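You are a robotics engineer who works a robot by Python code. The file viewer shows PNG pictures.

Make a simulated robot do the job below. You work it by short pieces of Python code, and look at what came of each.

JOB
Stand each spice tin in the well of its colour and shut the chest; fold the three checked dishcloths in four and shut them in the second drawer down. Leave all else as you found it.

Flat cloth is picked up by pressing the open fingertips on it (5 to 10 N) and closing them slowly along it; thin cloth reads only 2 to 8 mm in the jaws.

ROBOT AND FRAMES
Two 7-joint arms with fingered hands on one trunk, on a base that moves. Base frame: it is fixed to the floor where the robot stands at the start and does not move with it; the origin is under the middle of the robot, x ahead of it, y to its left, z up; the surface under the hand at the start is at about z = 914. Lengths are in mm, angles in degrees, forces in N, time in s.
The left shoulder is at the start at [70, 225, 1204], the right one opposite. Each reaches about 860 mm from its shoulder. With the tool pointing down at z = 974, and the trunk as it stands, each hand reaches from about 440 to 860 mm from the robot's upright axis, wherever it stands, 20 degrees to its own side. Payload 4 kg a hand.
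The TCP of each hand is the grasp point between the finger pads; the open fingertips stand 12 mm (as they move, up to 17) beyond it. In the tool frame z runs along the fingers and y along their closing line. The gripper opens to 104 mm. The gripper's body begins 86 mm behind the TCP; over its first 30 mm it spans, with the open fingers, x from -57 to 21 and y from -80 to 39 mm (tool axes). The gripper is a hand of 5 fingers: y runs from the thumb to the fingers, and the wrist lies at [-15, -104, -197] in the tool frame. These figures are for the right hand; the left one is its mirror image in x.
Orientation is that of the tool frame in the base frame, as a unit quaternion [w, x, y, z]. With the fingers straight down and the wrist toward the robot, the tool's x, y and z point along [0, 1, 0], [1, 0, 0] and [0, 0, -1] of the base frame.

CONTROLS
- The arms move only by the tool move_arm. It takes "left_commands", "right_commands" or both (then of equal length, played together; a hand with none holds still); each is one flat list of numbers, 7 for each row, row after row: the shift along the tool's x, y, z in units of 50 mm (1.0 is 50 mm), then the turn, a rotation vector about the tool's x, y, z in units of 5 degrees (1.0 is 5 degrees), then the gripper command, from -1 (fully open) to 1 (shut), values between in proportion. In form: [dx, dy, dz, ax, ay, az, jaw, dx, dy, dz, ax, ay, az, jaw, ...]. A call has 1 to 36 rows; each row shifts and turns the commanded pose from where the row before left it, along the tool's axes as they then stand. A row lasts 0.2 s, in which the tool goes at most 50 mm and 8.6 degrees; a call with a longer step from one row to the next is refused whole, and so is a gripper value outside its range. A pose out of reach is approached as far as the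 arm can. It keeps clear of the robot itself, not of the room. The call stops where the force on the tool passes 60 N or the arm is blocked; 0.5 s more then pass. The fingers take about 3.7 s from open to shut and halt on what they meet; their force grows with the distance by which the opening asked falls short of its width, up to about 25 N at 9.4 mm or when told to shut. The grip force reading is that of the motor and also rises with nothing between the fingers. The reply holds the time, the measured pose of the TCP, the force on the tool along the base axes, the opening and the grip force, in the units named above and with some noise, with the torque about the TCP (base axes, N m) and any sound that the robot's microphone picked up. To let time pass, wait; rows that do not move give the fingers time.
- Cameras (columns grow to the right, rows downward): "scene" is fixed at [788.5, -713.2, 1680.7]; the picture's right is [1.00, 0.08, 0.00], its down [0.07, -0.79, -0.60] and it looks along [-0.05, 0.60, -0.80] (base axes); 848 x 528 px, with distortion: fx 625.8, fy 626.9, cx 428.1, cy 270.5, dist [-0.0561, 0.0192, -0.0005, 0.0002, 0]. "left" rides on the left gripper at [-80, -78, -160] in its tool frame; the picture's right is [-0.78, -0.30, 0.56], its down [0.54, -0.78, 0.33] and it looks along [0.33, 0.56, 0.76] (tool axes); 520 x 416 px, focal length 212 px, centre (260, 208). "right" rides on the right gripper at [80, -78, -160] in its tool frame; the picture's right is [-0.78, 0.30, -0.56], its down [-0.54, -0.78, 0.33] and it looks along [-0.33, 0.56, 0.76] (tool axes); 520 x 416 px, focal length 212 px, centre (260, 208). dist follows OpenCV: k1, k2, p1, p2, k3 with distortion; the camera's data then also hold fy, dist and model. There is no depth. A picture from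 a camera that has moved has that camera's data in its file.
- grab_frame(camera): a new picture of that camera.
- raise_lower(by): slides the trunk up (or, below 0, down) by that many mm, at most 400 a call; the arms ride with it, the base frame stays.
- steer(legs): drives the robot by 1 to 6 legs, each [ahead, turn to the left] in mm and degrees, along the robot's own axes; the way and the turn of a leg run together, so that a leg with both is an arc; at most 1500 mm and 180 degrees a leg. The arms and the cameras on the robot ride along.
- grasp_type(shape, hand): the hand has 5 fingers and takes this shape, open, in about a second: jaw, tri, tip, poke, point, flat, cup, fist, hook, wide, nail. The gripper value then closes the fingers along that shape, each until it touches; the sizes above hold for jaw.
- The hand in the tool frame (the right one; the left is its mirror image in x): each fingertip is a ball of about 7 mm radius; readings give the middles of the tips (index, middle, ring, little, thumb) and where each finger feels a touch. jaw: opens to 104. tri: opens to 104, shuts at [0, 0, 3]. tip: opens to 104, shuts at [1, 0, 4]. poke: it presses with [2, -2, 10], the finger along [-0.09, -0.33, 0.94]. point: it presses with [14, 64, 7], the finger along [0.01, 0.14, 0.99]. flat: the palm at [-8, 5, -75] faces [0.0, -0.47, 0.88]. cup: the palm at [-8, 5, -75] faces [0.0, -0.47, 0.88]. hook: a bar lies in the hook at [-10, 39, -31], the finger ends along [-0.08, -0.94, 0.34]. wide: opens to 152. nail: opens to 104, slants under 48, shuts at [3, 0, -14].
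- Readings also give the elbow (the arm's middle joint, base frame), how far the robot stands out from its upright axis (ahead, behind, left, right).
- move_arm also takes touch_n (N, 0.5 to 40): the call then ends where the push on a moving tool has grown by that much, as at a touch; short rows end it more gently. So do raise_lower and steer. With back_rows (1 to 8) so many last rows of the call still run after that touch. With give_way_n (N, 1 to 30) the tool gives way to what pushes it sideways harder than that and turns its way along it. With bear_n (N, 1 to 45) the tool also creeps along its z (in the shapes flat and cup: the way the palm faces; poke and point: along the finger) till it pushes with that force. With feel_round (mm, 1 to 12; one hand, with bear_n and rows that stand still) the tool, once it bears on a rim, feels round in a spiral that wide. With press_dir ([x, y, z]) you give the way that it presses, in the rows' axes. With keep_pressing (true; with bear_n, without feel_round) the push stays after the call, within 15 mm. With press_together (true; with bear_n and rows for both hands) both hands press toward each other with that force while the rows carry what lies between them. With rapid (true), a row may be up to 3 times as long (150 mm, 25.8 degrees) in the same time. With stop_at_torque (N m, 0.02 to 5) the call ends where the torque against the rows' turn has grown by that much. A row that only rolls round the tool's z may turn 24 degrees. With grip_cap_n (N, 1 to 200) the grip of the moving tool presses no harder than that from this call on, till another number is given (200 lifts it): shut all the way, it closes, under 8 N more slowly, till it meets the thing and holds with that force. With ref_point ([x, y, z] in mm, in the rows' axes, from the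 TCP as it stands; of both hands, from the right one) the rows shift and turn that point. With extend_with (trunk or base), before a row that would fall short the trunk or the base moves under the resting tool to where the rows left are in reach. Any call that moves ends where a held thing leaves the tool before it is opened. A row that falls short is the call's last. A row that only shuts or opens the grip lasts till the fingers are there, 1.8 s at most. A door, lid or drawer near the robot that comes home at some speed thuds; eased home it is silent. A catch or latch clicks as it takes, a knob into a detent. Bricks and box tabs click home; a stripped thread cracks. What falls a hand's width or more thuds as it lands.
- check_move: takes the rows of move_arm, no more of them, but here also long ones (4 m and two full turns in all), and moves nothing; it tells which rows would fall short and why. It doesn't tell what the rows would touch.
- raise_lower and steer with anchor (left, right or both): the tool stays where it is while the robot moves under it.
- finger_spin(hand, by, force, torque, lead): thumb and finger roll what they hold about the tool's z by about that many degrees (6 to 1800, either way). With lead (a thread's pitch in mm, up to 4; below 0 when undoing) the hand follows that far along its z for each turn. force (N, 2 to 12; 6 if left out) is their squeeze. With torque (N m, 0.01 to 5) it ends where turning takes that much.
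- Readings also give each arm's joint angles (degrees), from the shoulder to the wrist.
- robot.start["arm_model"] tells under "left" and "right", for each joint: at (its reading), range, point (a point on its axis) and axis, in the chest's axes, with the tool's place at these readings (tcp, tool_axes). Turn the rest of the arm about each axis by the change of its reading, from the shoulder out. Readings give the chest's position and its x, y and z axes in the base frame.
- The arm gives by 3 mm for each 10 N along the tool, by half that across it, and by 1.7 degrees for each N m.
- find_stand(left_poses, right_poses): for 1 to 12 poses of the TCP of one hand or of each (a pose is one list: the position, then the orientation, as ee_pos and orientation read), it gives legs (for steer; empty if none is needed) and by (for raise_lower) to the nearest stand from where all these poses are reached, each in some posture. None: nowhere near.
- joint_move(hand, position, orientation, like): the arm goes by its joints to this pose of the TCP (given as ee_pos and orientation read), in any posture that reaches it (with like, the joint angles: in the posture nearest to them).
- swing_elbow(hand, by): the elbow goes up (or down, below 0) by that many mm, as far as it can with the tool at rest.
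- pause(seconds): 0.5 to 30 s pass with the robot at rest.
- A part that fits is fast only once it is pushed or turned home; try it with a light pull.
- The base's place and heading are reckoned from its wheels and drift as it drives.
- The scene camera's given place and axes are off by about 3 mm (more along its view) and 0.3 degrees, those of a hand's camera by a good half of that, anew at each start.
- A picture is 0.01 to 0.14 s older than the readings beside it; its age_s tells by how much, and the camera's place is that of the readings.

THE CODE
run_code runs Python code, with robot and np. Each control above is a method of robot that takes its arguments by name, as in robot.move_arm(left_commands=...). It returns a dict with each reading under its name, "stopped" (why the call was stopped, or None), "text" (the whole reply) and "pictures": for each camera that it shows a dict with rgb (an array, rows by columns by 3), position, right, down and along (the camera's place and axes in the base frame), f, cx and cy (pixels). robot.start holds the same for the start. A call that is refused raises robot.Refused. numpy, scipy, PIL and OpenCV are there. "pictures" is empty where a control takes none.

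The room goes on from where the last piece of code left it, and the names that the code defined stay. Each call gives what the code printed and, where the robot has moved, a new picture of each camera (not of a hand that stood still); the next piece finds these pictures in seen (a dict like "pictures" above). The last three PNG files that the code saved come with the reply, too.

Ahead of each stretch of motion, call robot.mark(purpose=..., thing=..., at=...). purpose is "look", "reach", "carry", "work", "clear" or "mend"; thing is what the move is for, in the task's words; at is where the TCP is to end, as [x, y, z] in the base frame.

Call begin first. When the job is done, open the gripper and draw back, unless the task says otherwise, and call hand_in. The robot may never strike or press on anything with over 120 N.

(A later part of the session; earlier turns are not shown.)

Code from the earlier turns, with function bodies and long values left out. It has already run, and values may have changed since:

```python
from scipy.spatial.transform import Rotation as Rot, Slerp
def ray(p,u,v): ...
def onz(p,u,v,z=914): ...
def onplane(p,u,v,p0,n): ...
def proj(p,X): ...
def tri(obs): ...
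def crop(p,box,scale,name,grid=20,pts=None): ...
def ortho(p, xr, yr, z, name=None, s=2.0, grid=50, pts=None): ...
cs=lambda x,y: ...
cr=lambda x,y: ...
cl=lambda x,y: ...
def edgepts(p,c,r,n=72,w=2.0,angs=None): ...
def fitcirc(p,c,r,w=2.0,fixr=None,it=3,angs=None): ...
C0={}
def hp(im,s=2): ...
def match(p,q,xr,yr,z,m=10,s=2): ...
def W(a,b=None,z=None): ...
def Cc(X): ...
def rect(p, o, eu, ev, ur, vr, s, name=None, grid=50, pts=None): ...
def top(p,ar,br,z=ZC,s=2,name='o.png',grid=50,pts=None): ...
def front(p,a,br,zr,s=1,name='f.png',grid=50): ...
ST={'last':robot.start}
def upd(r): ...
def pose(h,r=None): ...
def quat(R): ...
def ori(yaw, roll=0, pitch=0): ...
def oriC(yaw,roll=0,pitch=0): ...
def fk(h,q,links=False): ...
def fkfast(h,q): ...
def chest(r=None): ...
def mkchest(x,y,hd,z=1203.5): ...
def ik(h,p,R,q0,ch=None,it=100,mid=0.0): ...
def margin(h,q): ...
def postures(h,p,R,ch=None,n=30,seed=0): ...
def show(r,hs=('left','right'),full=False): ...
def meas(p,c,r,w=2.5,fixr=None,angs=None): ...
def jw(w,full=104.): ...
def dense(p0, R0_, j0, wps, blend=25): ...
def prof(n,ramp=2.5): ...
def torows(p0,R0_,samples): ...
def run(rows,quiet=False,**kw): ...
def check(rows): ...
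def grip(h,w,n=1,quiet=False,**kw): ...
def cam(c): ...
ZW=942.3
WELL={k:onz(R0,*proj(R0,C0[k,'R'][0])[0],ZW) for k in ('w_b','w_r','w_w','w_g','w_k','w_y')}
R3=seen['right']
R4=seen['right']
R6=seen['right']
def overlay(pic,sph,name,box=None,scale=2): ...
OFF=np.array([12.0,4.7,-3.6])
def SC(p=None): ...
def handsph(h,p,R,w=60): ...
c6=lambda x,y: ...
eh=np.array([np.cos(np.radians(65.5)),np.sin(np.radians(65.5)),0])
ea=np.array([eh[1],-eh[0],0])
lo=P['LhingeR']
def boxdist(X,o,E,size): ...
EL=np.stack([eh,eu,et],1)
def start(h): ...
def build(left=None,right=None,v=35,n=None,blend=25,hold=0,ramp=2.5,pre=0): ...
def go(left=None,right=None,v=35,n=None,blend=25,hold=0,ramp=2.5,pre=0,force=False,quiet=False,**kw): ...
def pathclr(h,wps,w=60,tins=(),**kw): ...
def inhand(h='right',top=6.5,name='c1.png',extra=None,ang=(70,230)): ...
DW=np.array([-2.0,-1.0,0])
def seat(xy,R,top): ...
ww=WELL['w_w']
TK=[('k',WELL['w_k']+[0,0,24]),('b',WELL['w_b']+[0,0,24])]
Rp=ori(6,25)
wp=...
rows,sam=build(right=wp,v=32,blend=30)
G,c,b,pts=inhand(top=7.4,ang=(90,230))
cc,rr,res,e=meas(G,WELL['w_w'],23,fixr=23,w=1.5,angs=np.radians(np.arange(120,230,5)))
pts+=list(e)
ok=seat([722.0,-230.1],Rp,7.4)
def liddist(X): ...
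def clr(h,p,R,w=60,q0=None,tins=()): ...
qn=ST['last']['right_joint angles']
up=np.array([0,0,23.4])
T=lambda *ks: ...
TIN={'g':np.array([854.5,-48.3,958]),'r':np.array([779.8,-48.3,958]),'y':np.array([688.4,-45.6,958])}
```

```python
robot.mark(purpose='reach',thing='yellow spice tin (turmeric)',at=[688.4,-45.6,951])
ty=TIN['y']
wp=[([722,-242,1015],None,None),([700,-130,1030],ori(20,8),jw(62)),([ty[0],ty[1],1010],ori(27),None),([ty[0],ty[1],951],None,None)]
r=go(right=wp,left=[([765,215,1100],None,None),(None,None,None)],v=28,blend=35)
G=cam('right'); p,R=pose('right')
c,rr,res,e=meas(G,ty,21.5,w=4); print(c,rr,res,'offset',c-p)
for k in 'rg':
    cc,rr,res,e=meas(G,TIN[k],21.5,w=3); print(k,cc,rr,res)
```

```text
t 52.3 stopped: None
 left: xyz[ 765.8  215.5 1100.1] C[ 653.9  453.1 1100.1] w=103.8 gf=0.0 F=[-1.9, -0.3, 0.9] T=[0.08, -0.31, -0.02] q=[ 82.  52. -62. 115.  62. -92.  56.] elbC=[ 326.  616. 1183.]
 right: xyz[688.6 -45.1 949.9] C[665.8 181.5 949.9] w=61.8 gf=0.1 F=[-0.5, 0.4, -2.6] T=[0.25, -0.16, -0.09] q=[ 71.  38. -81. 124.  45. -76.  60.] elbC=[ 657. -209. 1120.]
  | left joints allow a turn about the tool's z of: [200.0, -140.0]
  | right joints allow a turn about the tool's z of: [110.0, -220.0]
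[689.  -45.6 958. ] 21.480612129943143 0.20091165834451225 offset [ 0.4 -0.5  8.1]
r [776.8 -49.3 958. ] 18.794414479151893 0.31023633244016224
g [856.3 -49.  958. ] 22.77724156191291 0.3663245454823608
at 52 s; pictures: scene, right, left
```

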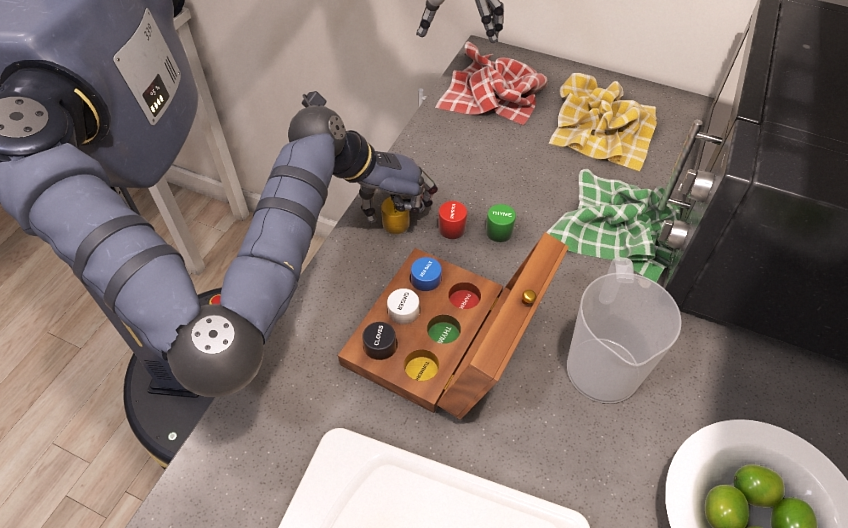

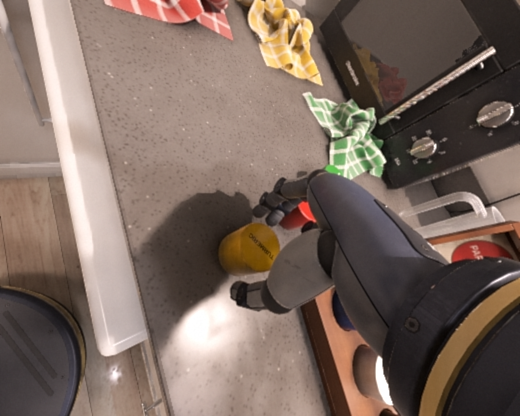

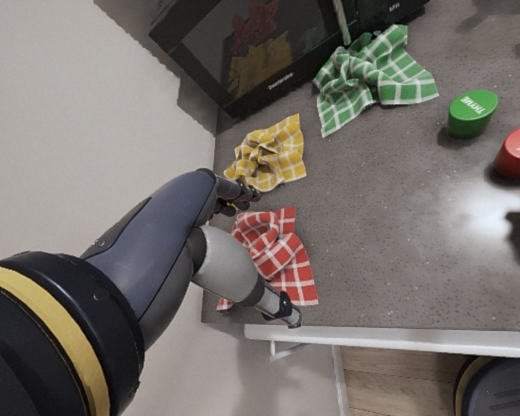

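```python
L7=seen['left'];S7=seen['scene']
Sx=SC(S7)
for k in ('w_r','w_g','w_y'):
    cc=meas(Sx,C0[k,'S'][0]+OFF+[1,1,0],23.3)[0]; cc=onz(Sx,*proj(Sx,cc)[0],ZW)+DW; print(k,cc,cc-WELL[k]); WELL[k]=cc
def carry(k,name,yaw,oth,top):
    w_=WELL['w_'+k]; p,R=pose('right')
    robot.mark(purpose='carry',thing=name,at=[*map(float,w_[:2]),958])
    wp=[([p[0],p[1],1024],None,None),(np.r_[w_[:2]-ea[:2]*4,1028],ori(yaw),None),(np.r_[w_[:2],990],None,None)]
    res,_=pathclr('right',wp,42,v=32,blend=22,tins=T(*oth)); print(res)
    assert res['lid']>8
    go(right=wp,v=32,blend=22)
    G,c,b,pts=inhand(top=top,ang=(80,230))
    for kk in 'rg':
        if kk!=k and kk not in oth:
            cc,rr,res,e=meas(G,WELL['w_'+kk],23); print(kk,cc,round(rr,1),round(res,2),cc-WELL['w_'+kk]); pts+=list(e)
    cc,rr,res,e=meas(G,w_,23,fixr=23,w=2,angs=np.radians(np.arange(70,240,5))); print('well',cc,res,cc-w_,'foot-well',b-cc); pts+=list(e)
    crop(G,(190,150,320,330),6,'c1.png',pts=pts)
    return G,c,b,cc
r=grip('right',None,grip_cap_n=12)
G,c,b,cc=carry('y','yellow spice tin (turmeric)',24,'kwb',8.1)
```

```text
w_r [ 807.  -194.5  942.3] [0.1 0.  0. ]
w_g [ 781.2 -253.   942.3] [-0.   0.1  0. ]
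w_y [ 755.6 -311.1  942.3] [-0.   0.3  0. ]
t 54.2 stopped: None
 right: xyz[688.8 -44.8 950.2] C[665.9 181.9 950.2] w=36.2 gf=9.5 F=[-0.7, 0.5, -2.5] T=[0.25, -0.18, -0.07] q=[ 71.  38. -81. 124.  45. -76.  60.] elbC=[ 657. -209. 1121.]
  | left_mean force: [-1.96, -0.23, 0.94]
  | right_mean force: [-0.59, 0.44, -2.49]
  | right_touch: [[6.6, 19.2, 3.7], [-7.1, 18.7, 4.0], -, -, [0.1, -23.4, 2.5]]
  | right joints allow a turn about the tool's z of: [110.0, -220.0]
{'ik': 0.2, 'm': 18, 'reach': 400, 'lid': 22, 'k': 27, 'w': 50, 'b': 49}
t 57.6 stopped: None
 right: xyz[ 755.5 -311.6  989.2] C[815.8 -48.7 989.2] w=35.2 gf=12.2 F=[-1.5, -0.1, -3.3] T=[0.26, -0.26, -0.06] q=[ 71.  73. -70. 110.  77. -57.  14.] elbC=[ 556. -373. 1173.]
  | right_touch: [[7.3, 18.7, 3.4], [-6.9, 18.7, 4.1], -, -, [-0.4, -22.5, 3.1]]
  | right joints allow a turn about the tool's z of: [170.0, -180.0]
top [-0.5 -0.7  8.1] 21.65 0.19 foot [ -0.3  -0.6 -35.9] 0.23
r [ 807.1 -194.3  942.3] 23.1 0.16 [0.1 0.2 0. ]
g [ 781.4 -253.   942.3] 23.2 0.15 [ 0.3 -0.   0. ]
well [ 755.6 -311.6  942.3] 0.12438947896519298 [ 0.1 -0.5  0. ] foot-well [-0.4 -0.6 11. ]
at 58 s; pictures: scene, right, c1.png
```

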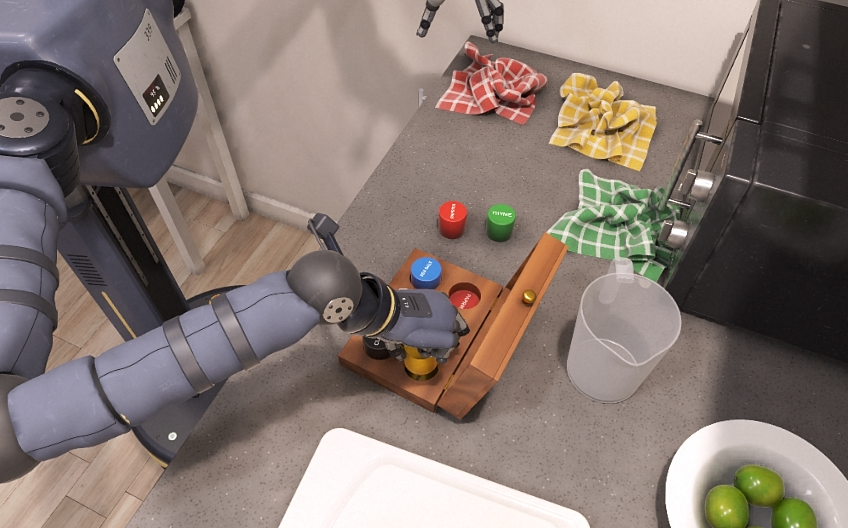

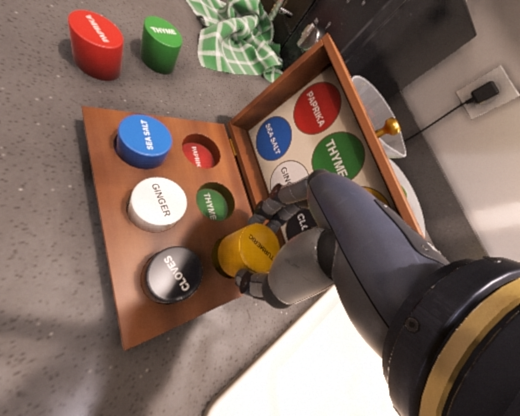

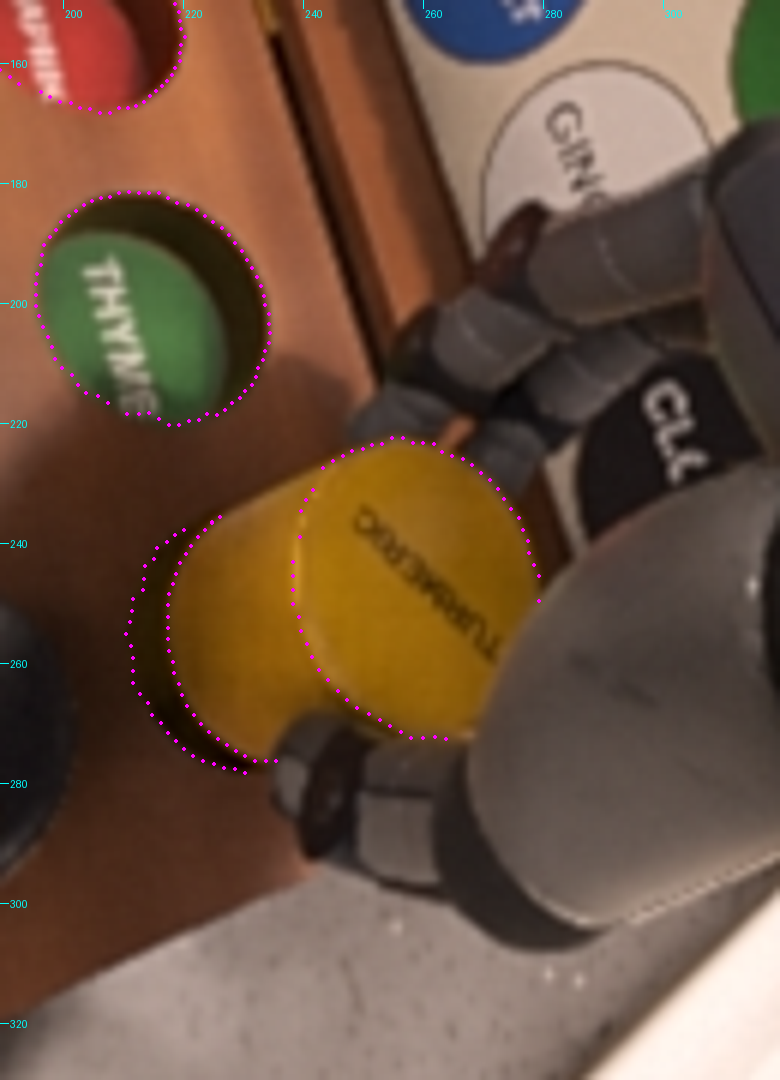

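```python
for k in 'rg':
    t_,rr,res,e=meas(G,TIN[k],21.5,w=3); print(k,t_,rr,res)
def pick(k,name,yaw,oth,rest):
    t=TIN[k]; p,R=pose('right')
    robot.mark(purpose='reach',thing=name,at=[float(t[0]),float(t[1]),951])
    wp=[([p[0],p[1],985],None,None),(np.r_[p[:2]-ea[:2]*12,1012],None,None),(np.r_[(WELL['w_r']-ea*15+eh*75)[:2],1015],ori(yaw),jw(59)),([t[0],t[1],1000],None,None),([t[0],t[1],951.3],None,None)]
    res,_=pathclr('right',wp,59,v=32,blend=25,tins=T(*oth)+[(o,TIN[o]) for o in rest]); print(res); assert res['lid']>5
    go(right=wp,v=32,blend=25)
    G=cam('right'); p,R=pose('right')
    c,rr,res,e=meas(G,t,21.5,w=4); print(c,rr,res,'offset',c-p); return c-p
p,_=pose('right')
ok=seat(cc[:2]-(b-p)[:2],ori(24),8.0)
if ok:
    robot.mark(purpose='clear',thing='yellow spice tin (turmeric)',at=[745,-307,1012])
    grip('right',55,quiet=True)
    d=pick('g','green spice tin (thyme)',38,'kwb','r')
```

```text
r [780.1 -47.9 958. ] 21.861558056264965 0.19099421038004394
g [856.5 -46.9 958. ] 21.9056039656164 0.2537281254791612
t 60.1 stopped: None
 right: xyz[ 755.9 -310.7  957.8] C[815.9 -47.7 957.8] w=35.2 gf=11.9 F=[-0.4, -0.2, 0.5] T=[0.21, -0.21, -0.04] q=[ 67.  73. -72. 109.  74. -52.  15.] elbC=[ 556. -372. 1165.]
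  | right_touch: [[7.5, 19.0, 4.4], [-7.5, 19.2, 4.1], -, -, [-0.1, -23.5, 3.1]]
  | right joints allow a turn about the tool's z of: [150.0, -180.0]
seated 0.09999999999990905
{'ik': 0.2, 'm': 31, 'reach': 501, 'lid': 14, 'k': 18, 'w': 37, 'b': 39, 'r': 22}
t 64.9 stopped: None
 right: xyz[855.3 -48.  949.9] C[824.3 233.1 949.9] w=58.0 gf=0.1 F=[-0.3, -0.9, -2.2] T=[0.35, -0.14, -0.06] q=[ 75.  28. -77.  84.  64. -59.  19.] elbC=[ 671. -152. 1130.]
  | right joints allow a turn about the tool's z of: [140.0, -80.0]
[855.3 -47.  958. ] 21.714901428066224 0.15783688994069167 offset [-0.   1.   8.1]
at 65 s; pictures: scene, right
```

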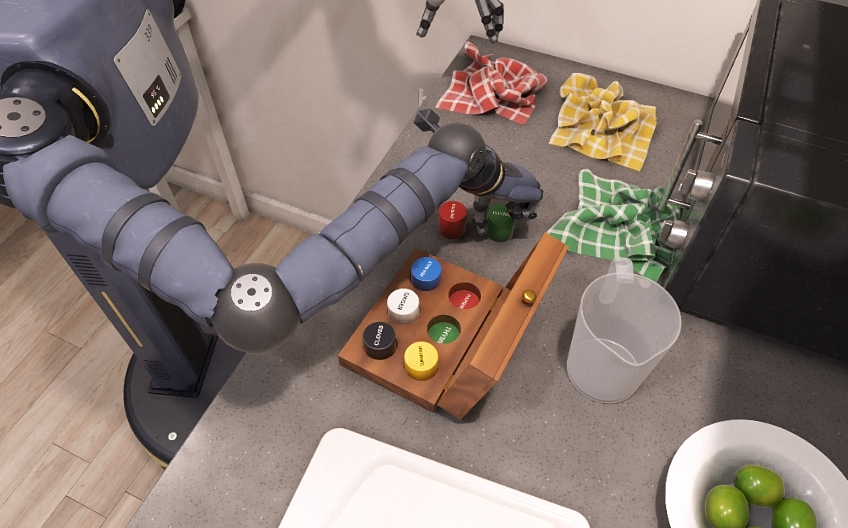

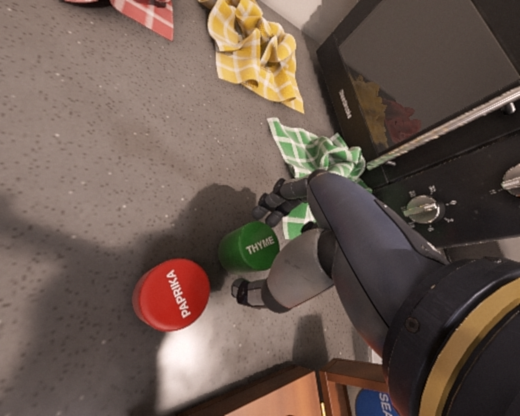

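```python
G=seen['right']; t_,rr,res,e=meas(G,TIN['r'],21.5,w=3); print(t_,rr,res); TIN['r']=t_
r=grip('right',None,grip_cap_n=12)
G,c,b,cc=carry('g','green spice tin (thyme)',22,'kwby',8.1)
p,_=pose('right')
if np.linalg.norm((cc-WELL['w_g'])[:2])<1.5 and np.linalg.norm((b-c)[:2])<2:
    ok=seat(cc[:2]-(b-p)[:2],ori(22),8.0)
```

```text
[780.1 -47.8 958. ] 21.49847042137079 0.10739005921254219
t 66.6 stopped: None
 right: xyz[855.5 -48.2 950.2] C[824.6 232.9 950.2] w=34.2 gf=12.2 F=[-0.4, -1.0, -2.2] T=[0.39, -0.14, -0.08] q=[ 75.  28. -77.  84.  64. -59.  19.] elbC=[ 671. -152. 1130.]
  | left_mean force: [-1.31, 0.62, 0.39]
  | right_mean force: [-0.26, -0.9, -2.23]
  | right_touch: [[8.4, 19.3, 4.1], [-7.1, 19.6, 3.5], -, -, [0.1, -23.0, 3.3]]
  | right joints allow a turn about the tool's z of: [140.0, -80.0]
{'ik': 0.1, 'm': 34, 'reach': 500, 'lid': 28, 'k': 38, 'w': 27, 'b': 53, 'y': 26}
t 69.6 stopped: None
 right: xyz[ 781.9 -253.6  989.3] C[821.9  14.8 989.3] w=34.5 gf=12.1 F=[-1.0, 0.0, -2.3] T=[0.18, -0.26, -0.03] q=[ 73.  63. -72. 109.  69. -61.  25.] elbC=[ 596. -333. 1161.]
  | right_touch: [[7.6, 19.5, 3.8], [-8.2, 19.2, 4.7], -, -, [0.1, -23.0, 4.1]]
  | right joints allow a turn about the tool's z of: [150.0, -180.0]
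top [-1.1  0.6  8.1] 21.6 0.25 foot [ -0.2   0.3 -35.9] 0.19
r [ 806.9 -194.2  942.3] 23.2 0.14 [-0.1  0.3  0. ]
well [ 781.4 -252.7  942.3] 0.12317425906031321 [0.2 0.2 0. ] foot-well [ 0.3 -0.6 11.1]
t 72.0 stopped: None
 right: xyz[ 781.9 -253.   957.7] C[821.7  15.3 957.7] w=35.2 gf=12.4 F=[-1.1, 1.4, 0.2] T=[-0.09, -0.24, -0.19] q=[ 69.  63. -73. 108.  65. -57.  27.] elbC=[ 595. -333. 1150.]
  | right_touch: [[6.4, 19.1, 4.4], [-7.0, 18.6, 3.3], -, -, [-0.7, -22.9, 3.1]]
  | right joints allow a turn about the tool's z of: [150.0, -180.0]
seated 0.0
at 72 s; pictures: scene, right, c1.png
```

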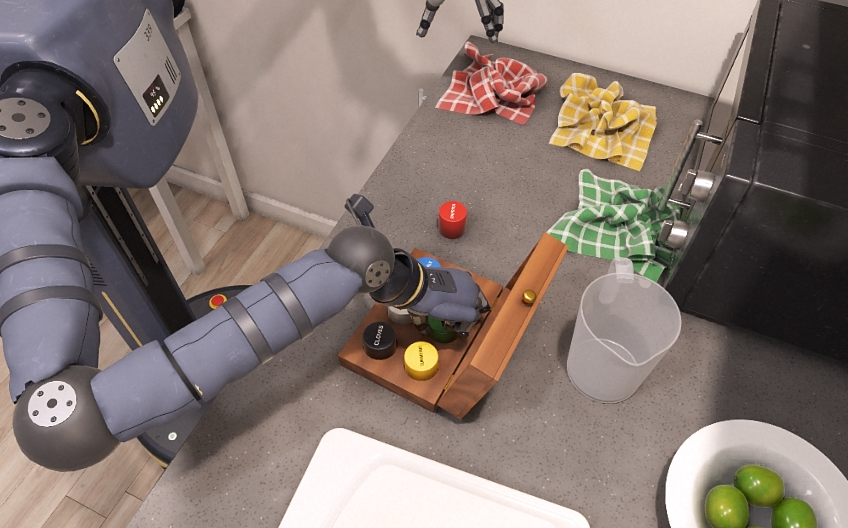

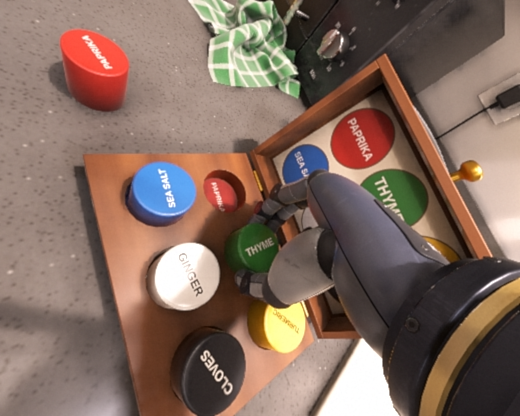

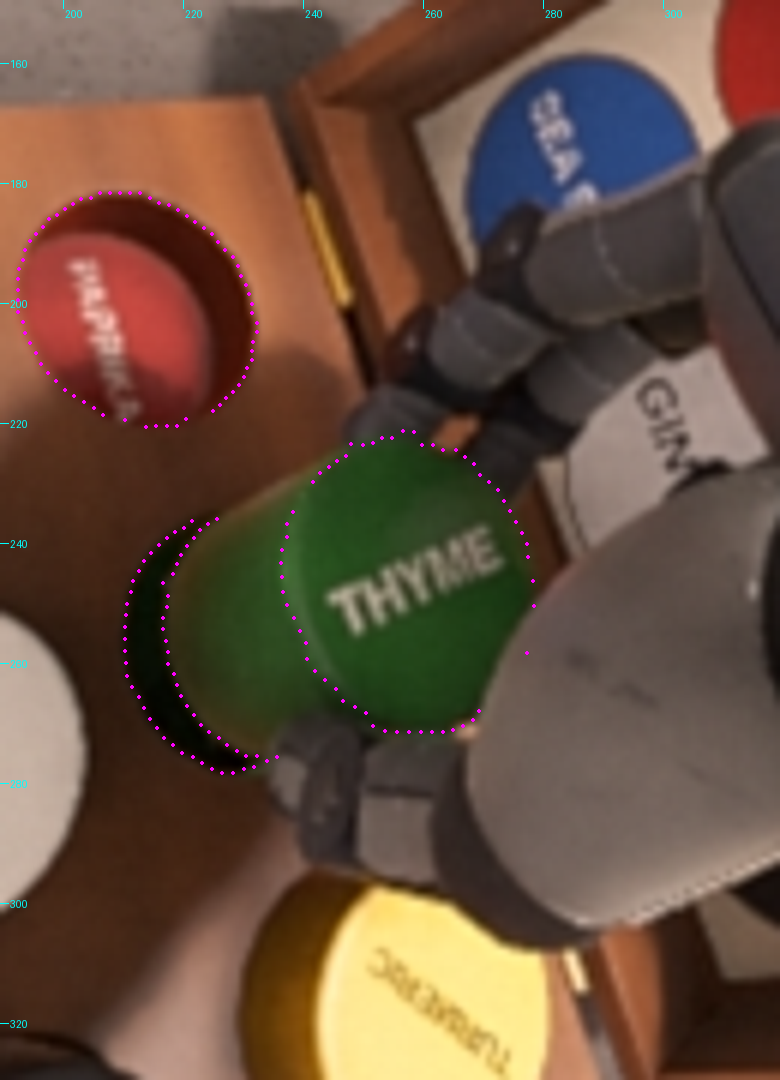

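```python
robot.mark(purpose='clear',thing='green spice tin (thyme)',at=[771,-248,1012])
grip('right',55,quiet=True)
d=pick('r','red spice tin (paprika)',24,'kwby','')
assert np.linalg.norm(d[:2])<2.5
r=grip('right',None,grip_cap_n=12)
top_=d[2]
G,c,b,cc=carry('r','red spice tin (paprika)',22,'kwbyg',top_)
p,_=pose('right')
if np.linalg.norm((cc-WELL['w_r'])[:2])<1.5 and np.linalg.norm((b-c)[:2])<2:
    ok=seat(cc[:2]-(b-p)[:2],ori(22),top_)
```

```text
{'ik': 0.2, 'm': 33, 'reach': 436, 'lid': 14, 'k': 24, 'w': 18, 'b': 38, 'y': 15}
t 76.5 stopped: None
 right: xyz[780.9 -46.6 951.5] C[753.5 210.2 951.5] w=59.8 gf=0.1 F=[-1.0, 0.1, -2.1] T=[0.13, -0.22, -0.02] q=[ 74.  33. -80. 106.  50. -70.  51.] elbC=[ 665. -181. 1128.]
  | right joints allow a turn about the tool's z of: [140.0, -190.0]
[779.5 -47.5 958. ] 21.62229218513623 0.18224257564289542 offset [-1.4 -0.9  6.5]
t 78.2 stopped: None
 right: xyz[780.9 -47.  951.3] C[753.7 209.8 951.3] w=36.5 gf=12.4 F=[-1.1, 0.0, -2.0] T=[0.14, -0.24, -0.01] q=[ 74.  33. -80. 106.  50. -70.  51.] elbC=[ 665. -181. 1128.]
  | left_mean force: [-2.48, 0.03, -1.23]
  | right_mean force: [-1.07, 0.02, -2.04]
  | right_touch: [[8.2, 18.9, 4.3], [-8.2, 18.3, 3.9], -, -, [1.0, -23.1, 3.0]]
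  | right joints allow a turn about the tool's z of: [140.0, -190.0]
{'ik': 0.1, 'm': 37, 'reach': 423, 'lid': 25, 'k': 88, 'w': 38, 'b': 27, 'y': 82, 'g': 26}
t 80.8 stopped: None
 right: xyz[ 807.2 -195.1  990.3] C[826.7  78.3 990.3] w=36.0 gf=12.0 F=[-1.2, 0.3, -1.3] T=[0.04, -0.3, -0.07] q=[ 74.  52. -72. 105.  64. -65.  31.] elbC=[ 631. -283. 1152.]
  | right_touch: [[8.0, 18.9, 4.2], [-6.9, 19.0, 3.4], -, -, [0.5, -22.8, 3.3]]
  | right joints allow a turn about the tool's z of: [160.0, -170.0]
top [-0.2 -0.4  6.5] 21.65 0.2 foot [ -0.2  -0.2 -37.5] 0.22
well [ 806.9 -194.3  942.3] 0.15318504181904974 [-0.1  0.3  0. ] foot-well [ 0.1 -1.  10.5]
t 83.3 stopped: None
 right: xyz[ 807.1 -193.5  958.7] C[826.1  79.8 958.7] w=36.0 gf=12.3 F=[-1.1, -0.9, 0.6] T=[0.12, 0.0, 0.04] q=[ 71.  52. -74. 104.  60. -62.  32.] elbC=[ 629. -282. 1138.]
  | right_touch: [[7.8, 18.8, 4.1], [-6.0, 18.6, 4.1], -, -, [1.3, -22.9, 2.2]]
  | right joints allow a turn about the tool's z of: [150.0, -180.0]
seated -0.5
at 83 s; pictures: scene, right, c1.png
```

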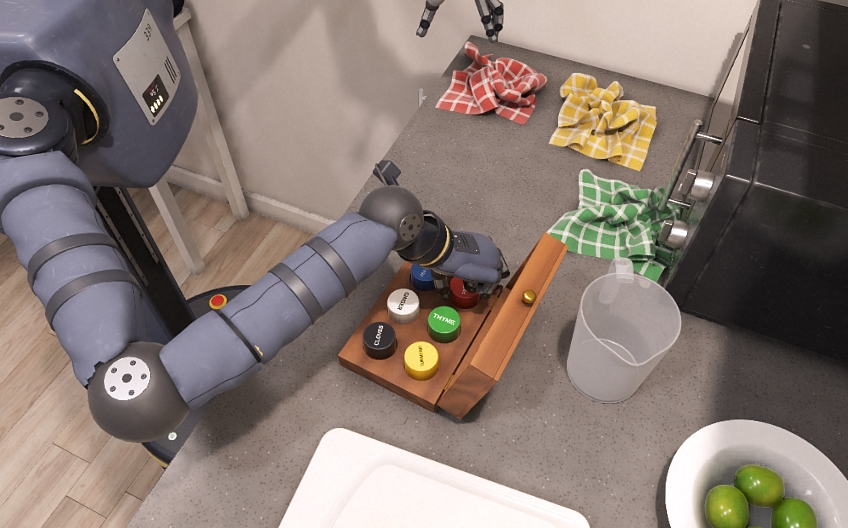

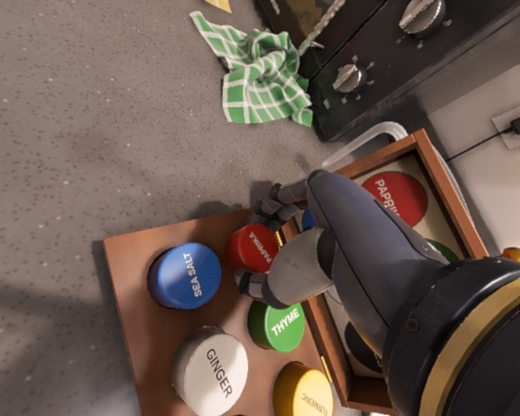

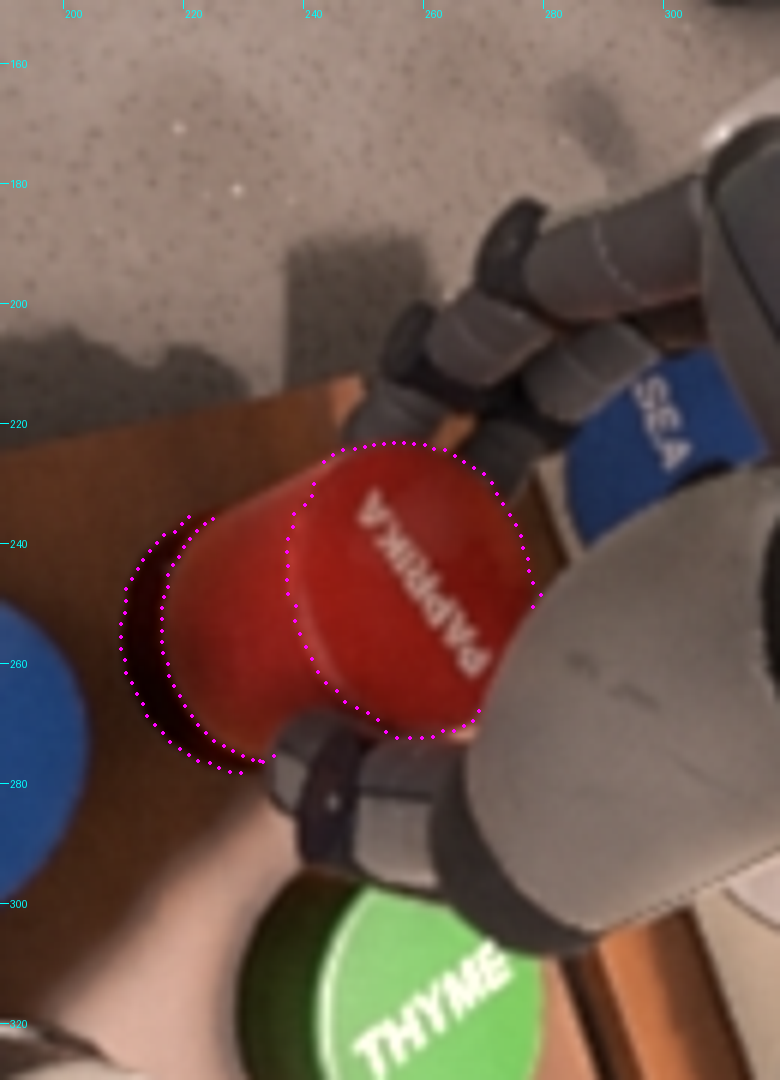

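```python
robot.mark(purpose='clear',thing='red spice tin (paprika)',at=[795,-190,1012])
grip('right',55,quiet=True)
crop(R4,(410,80,470,130),10,'c1.png',grid=10); crop(R3,(380,100,440,150),10,'c2.png',grid=10)
kn=np.array([877.5,-295,1095.])
hc=lo+np.array([-1.5,-1,0])+eh*105; print('hinge centre',hc,'knob rel',(kn-hc)@EL)
q=ST['last']['right_joint angles']
for ang,roll in ((0,0),(-35,-5),(-70,-10),(-105,-15)):
    Rr=Rot.from_rotvec(eh*np.radians(ang)).as_matrix(); pk=hc+Rr@(kn-hc)
    q,err,pts=ik('right',pk,ori(65.5,roll),q); print(ang,pk,err,q.round(),pts[3])
p,R=pose('right')
wp=[([p[0],p[1],985],None,None),(np.r_[p[:2]-ea[:2]*15,1020],None,None),(np.r_[p[:2]-ea[:2]*15-eh[:2]*25,1130],ori(45),jw(44)),(kn+[0,0,45],ori(65.5),None)]
print(pathclr('right',wp,55,v=32,blend=35))
```

```text
hinge centre [ 822.3 -273.   941.2] knob rel [  2.9 164.   16.8]
0 [ 877.5 -295.  1095. ] 0.02709452437560465 [ 87.  42. -64.  55. 104. -86. -52.] [ 552.6 -429.5 1200.9]
-35 [ 787.5 -254.  1101.2] 0.0062685456617741575 [ 83.  57. -63.  92. 102. -77. -33.] [ 488.7 -490.4 1189. ]
-70 [ 710.5 -218.9 1049.6] 0.01803435308262037 [ 76.  67. -65. 117.  93. -65. -20.] [ 436.2 -520.9 1177.1]
-105 [ 674.4 -202.4  958.8] 0.13572824559682872 [ 64.  71. -72. 129.  72. -51. -11.] [ 409.7 -529.7 1156.3]
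({'ik': 0.2, 'm': 24, 'reach': 595, 'lid': 15}, 13)
at 85 s; pictures: scene, right, c1.png, c2.png
```

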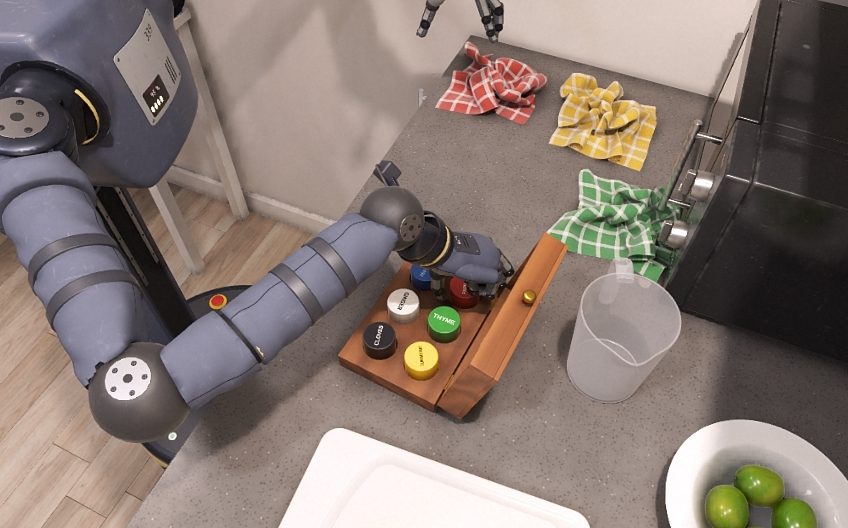

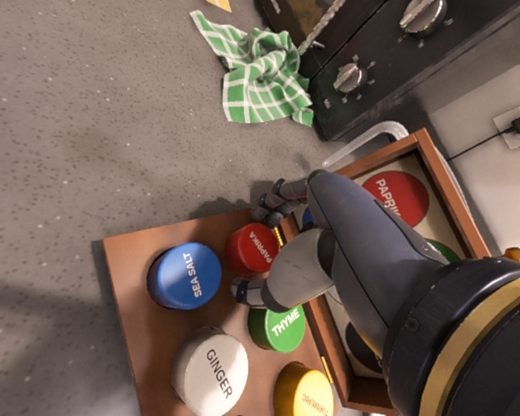

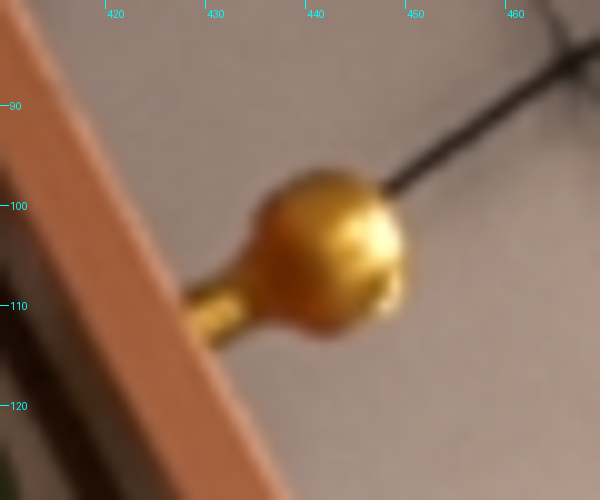

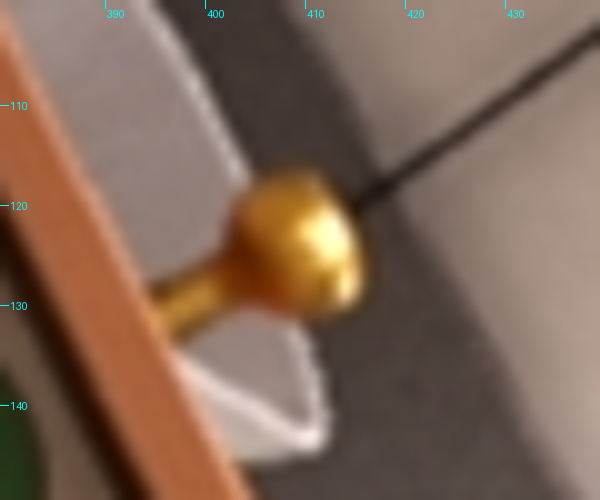

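```python
def shifted(p,d):
    p=dict(p); p['position']=np.array(p['position'])+d; return p
d_old=np.array([3.0,3.0,0])   # old reckoned frame -> present one, from the wells
robot.mark(purpose='reach',thing='knob of the chest lid',at=[877.5,-295,1097])
r=go(right=wp,v=32,blend=35)
G=cam('right'); u=proj(G,kn)[0]; print(u)
crop(G,(190,190,300,310),7,'c1.png',grid=10,pts=[u])
```

```text
t 87.8 stopped: None
 right: xyz[ 876.5 -294.8 1140. ] C[ 924.7    6.6 1140. ] w=43.8 gf=0.1 F=[-0.8, 0.1, -1.6] T=[0.17, -0.22, -0.1] q=[ 91.  40. -62.  51. 102. -91. -50.] elbC=[ 666. -215. 1220.]
  | right joints allow a turn about the tool's z of: [180.0, -20.0]
[233.2 255.6]
at 88 s; pictures: scene, right, c1.png
```

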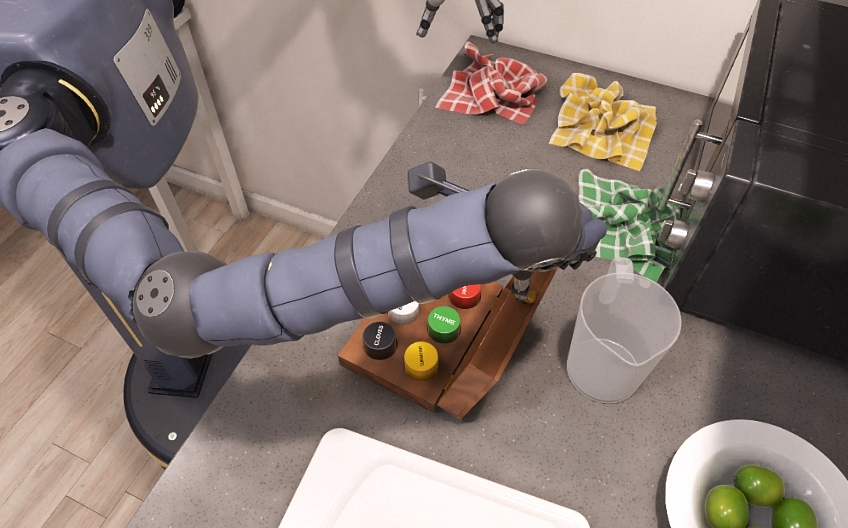

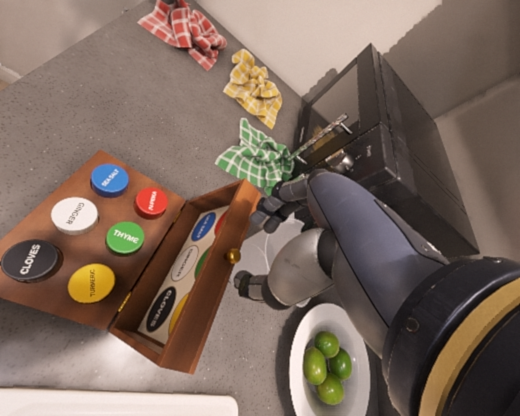

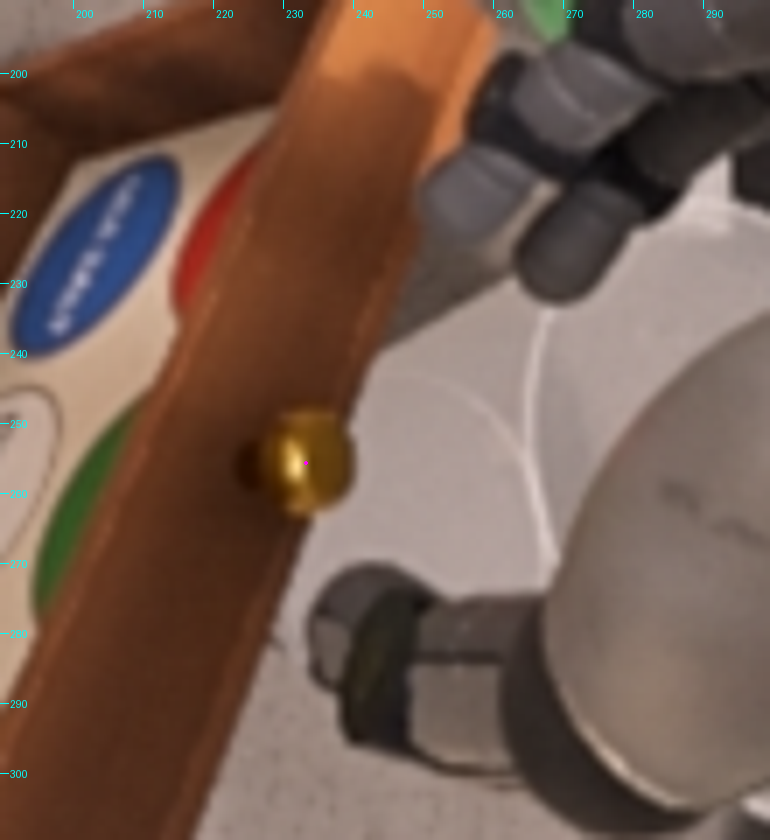

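```python
kn,e=tri([(G,233.3,255.6),(shifted(R4,d_old),442.4,104.7),(R6,*c6(537,427))]); print(kn,e,(kn-hc)@EL)
r=go(right=[(kn+[0,0,2.5],ori(65.5),jw(30))],v=12)
r=grip('right',None,grip_cap_n=10); print(r['right_fingertips'])
G=cam('right'); crop(G,(200,190,310,310),7,'c1.png',grid=10,pts=[proj(G,kn)[0]])
```

```text
[ 877.4 -295.8 1096.2] [0.7, 0.7, 0.5] [  2.1 165.2  16.7]
t 89.2 stopped: None
 right: xyz[ 877.8 -296.7 1098.8] C[ 926.6    5.2 1098.8] w=28.2 gf=0.1 F=[-0.3, -0.4, -0.6] T=[0.28, -0.01, -0.08] q=[ 86.  41. -61.  54. 101. -87. -51.] elbC=[ 664. -223. 1198.]
  | right joints allow a turn about the tool's z of: [190.0, -30.0]
t 90.9 stopped: None
 right: xyz[ 877.5 -296.7 1099.2] C[ 926.3    5.2 1099.2] w=7.8 gf=7.8 F=[-1.4, -0.1, -1.0] T=[0.13, -0.22, -0.17] q=[ 86.  41. -61.  54. 101. -87. -51.] elbC=[ 664. -223. 1198.]
  | left_mean force: [-1.5, -0.49, -1.79]
  | right_mean force: [-0.49, -0.38, -0.55]
  | right_touch: [[6.4, 7.7, 3.5], [-5.3, 6.1, 3.8], -, -, [0.9, -6.7, 5.5]]
  | right joints allow a turn about the tool's z of: [190.0, -30.0]
[[9.0, 12.5, 3.8], [-8.6, 9.7, 3.7], [-25.0, -6.7, -60.0], [-35.8, -6.6, -66.6], [0.6, -12.4, 3.6]]
at 91 s; pictures: scene, right, c1.png
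```

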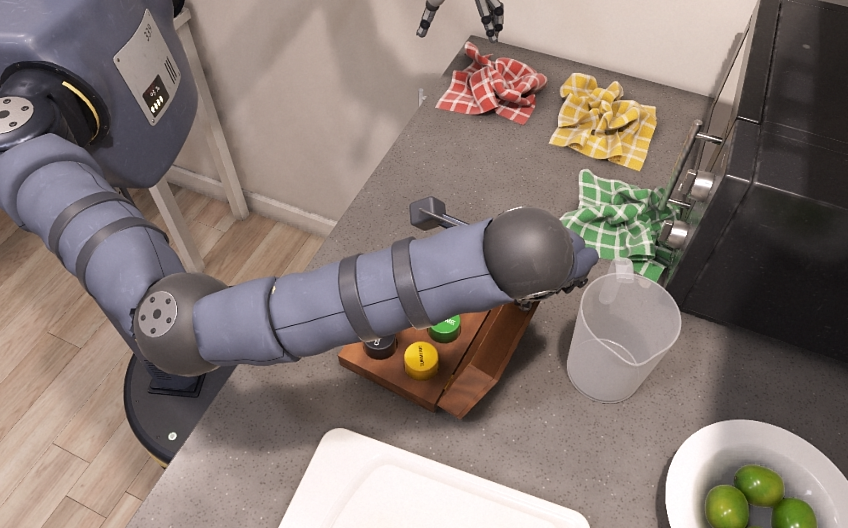

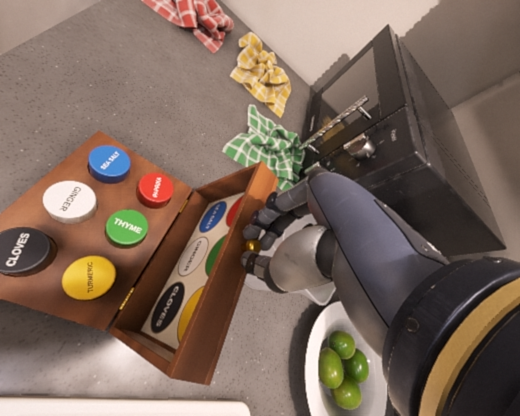

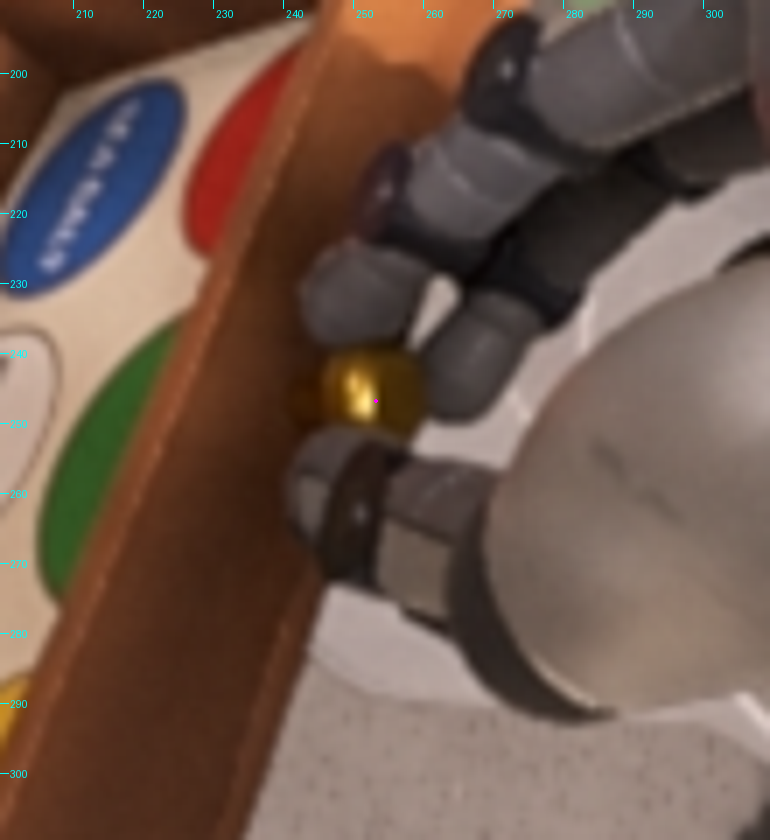

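```python
hx=hc-ea*2+np.array([0,0,1.3])
p0,R0h=pose('right'); kc=p0+R0h@np.array([0,0,3.7])
def arc(a0,a1,n):
    out=[]
    for a_ in np.linspace(a0,a1,n+1)[1:]:
        Rr=Rot.from_rotvec(-eh*np.radians(a_)).as_matrix(); R=ori(65.5,-22*a_/105)
        out.append((hx+Rr@(kc-hx)-R@np.array([0,0,3.7]),R,None))
    return out
print(arc(0,105.3,3)[-1][0])
rows,_=build(right=arc(0,105.3,21),v=20,blend=3); assert check(rows)
robot.mark(purpose='work',thing='chest lid',at=list(map(float,arc(0,105.3,3)[-1][0])))
r=go(right=arc(0,40,8),v=16,blend=3)
F_=np.array(r['right_contact_force'])
if np.linalg.norm(F_)<9 and not r['stopped']:
    r=go(right=arc(40,98,12),v=18,blend=3)
```

```text
[ 670.6 -202.4  965.5]
t 93.4 stopped: None
 right: xyz[ 772.9 -250.4 1104.4] C[ 812.3   14.9 1104.4] w=9.0 gf=10.6 F=[-3.0, -3.9, -0.5] T=[0.49, -0.24, -0.1] q=[ 80.  59. -60.  98.  98. -76. -30.] elbC=[ 613. -316. 1184.]
  | right_touch: [[5.1, 5.5, 3.8], [-5.8, 6.7, 5.0], -, -, [1.0, -5.5, 3.3]]
  | right joints allow a turn about the tool's z of: [190.0, -140.0]
t 95.8 stopped: stopped in row 11 (right hand): the held thing left the tool; the commanded pose is now the measured one
 right: xyz[ 677.  -203.9  994.2] C[706.5  27.6 994.2] w=0.0 gf=0.6 F=[-1.0, 1.0, -2.4] T=[0.09, -0.32, -0.15] q=[ 66.  72. -68. 132.  71. -55. -10.] elbC=[ 559. -369. 1162.]
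  | right joints allow a turn about the tool's z of: [40.0, -200.0]
  | heard: thud
  | stopped in row 11 (right hand): the held thing left the tool; the commanded pose is now the measured one
at 96 s; pictures: scene, right
```

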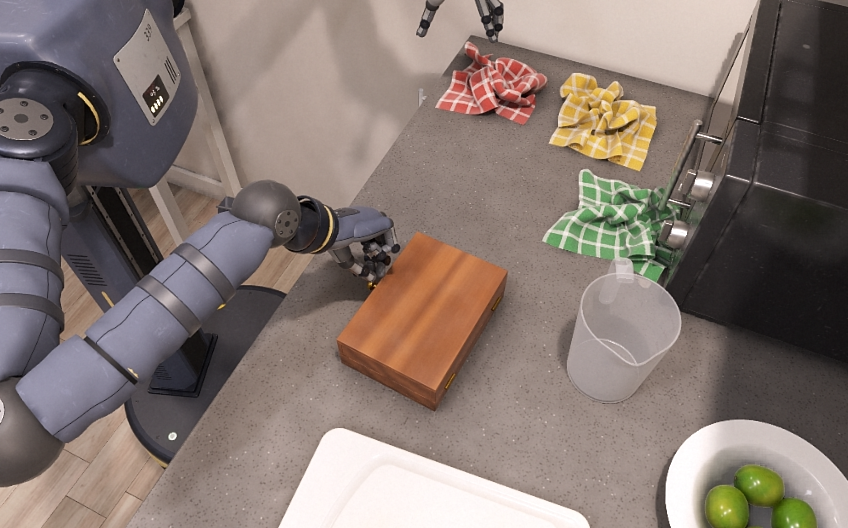

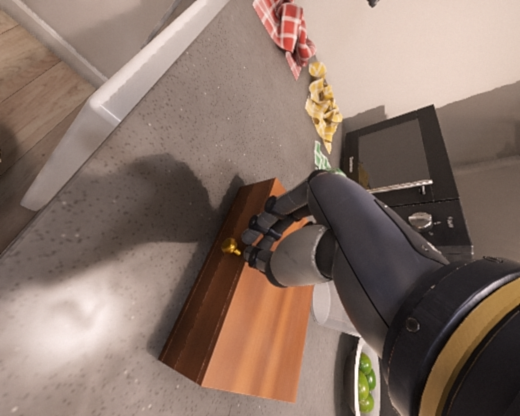

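```python
def avg(c,n=6):
    ps=[cam(c) for _ in range(n)]; p=dict(ps[-1]); p['rgb']=np.clip(np.mean([q['rgb'].astype(float) for q in ps],0)+.5,0,255).astype(np.uint8); return p
S8=SC(avg('scene')); L8=avg('left'); R8=seen['right']
crop(S8,(325,220,525,420),4,'c1.png')
crop(S8,(425,25,705,295),5,'c2.png')
crop(L8,(200,10,450,330),4.5,'c3.png')
```

```text
at 96 s; pictures: c1.png, c2.png, c3.png
```

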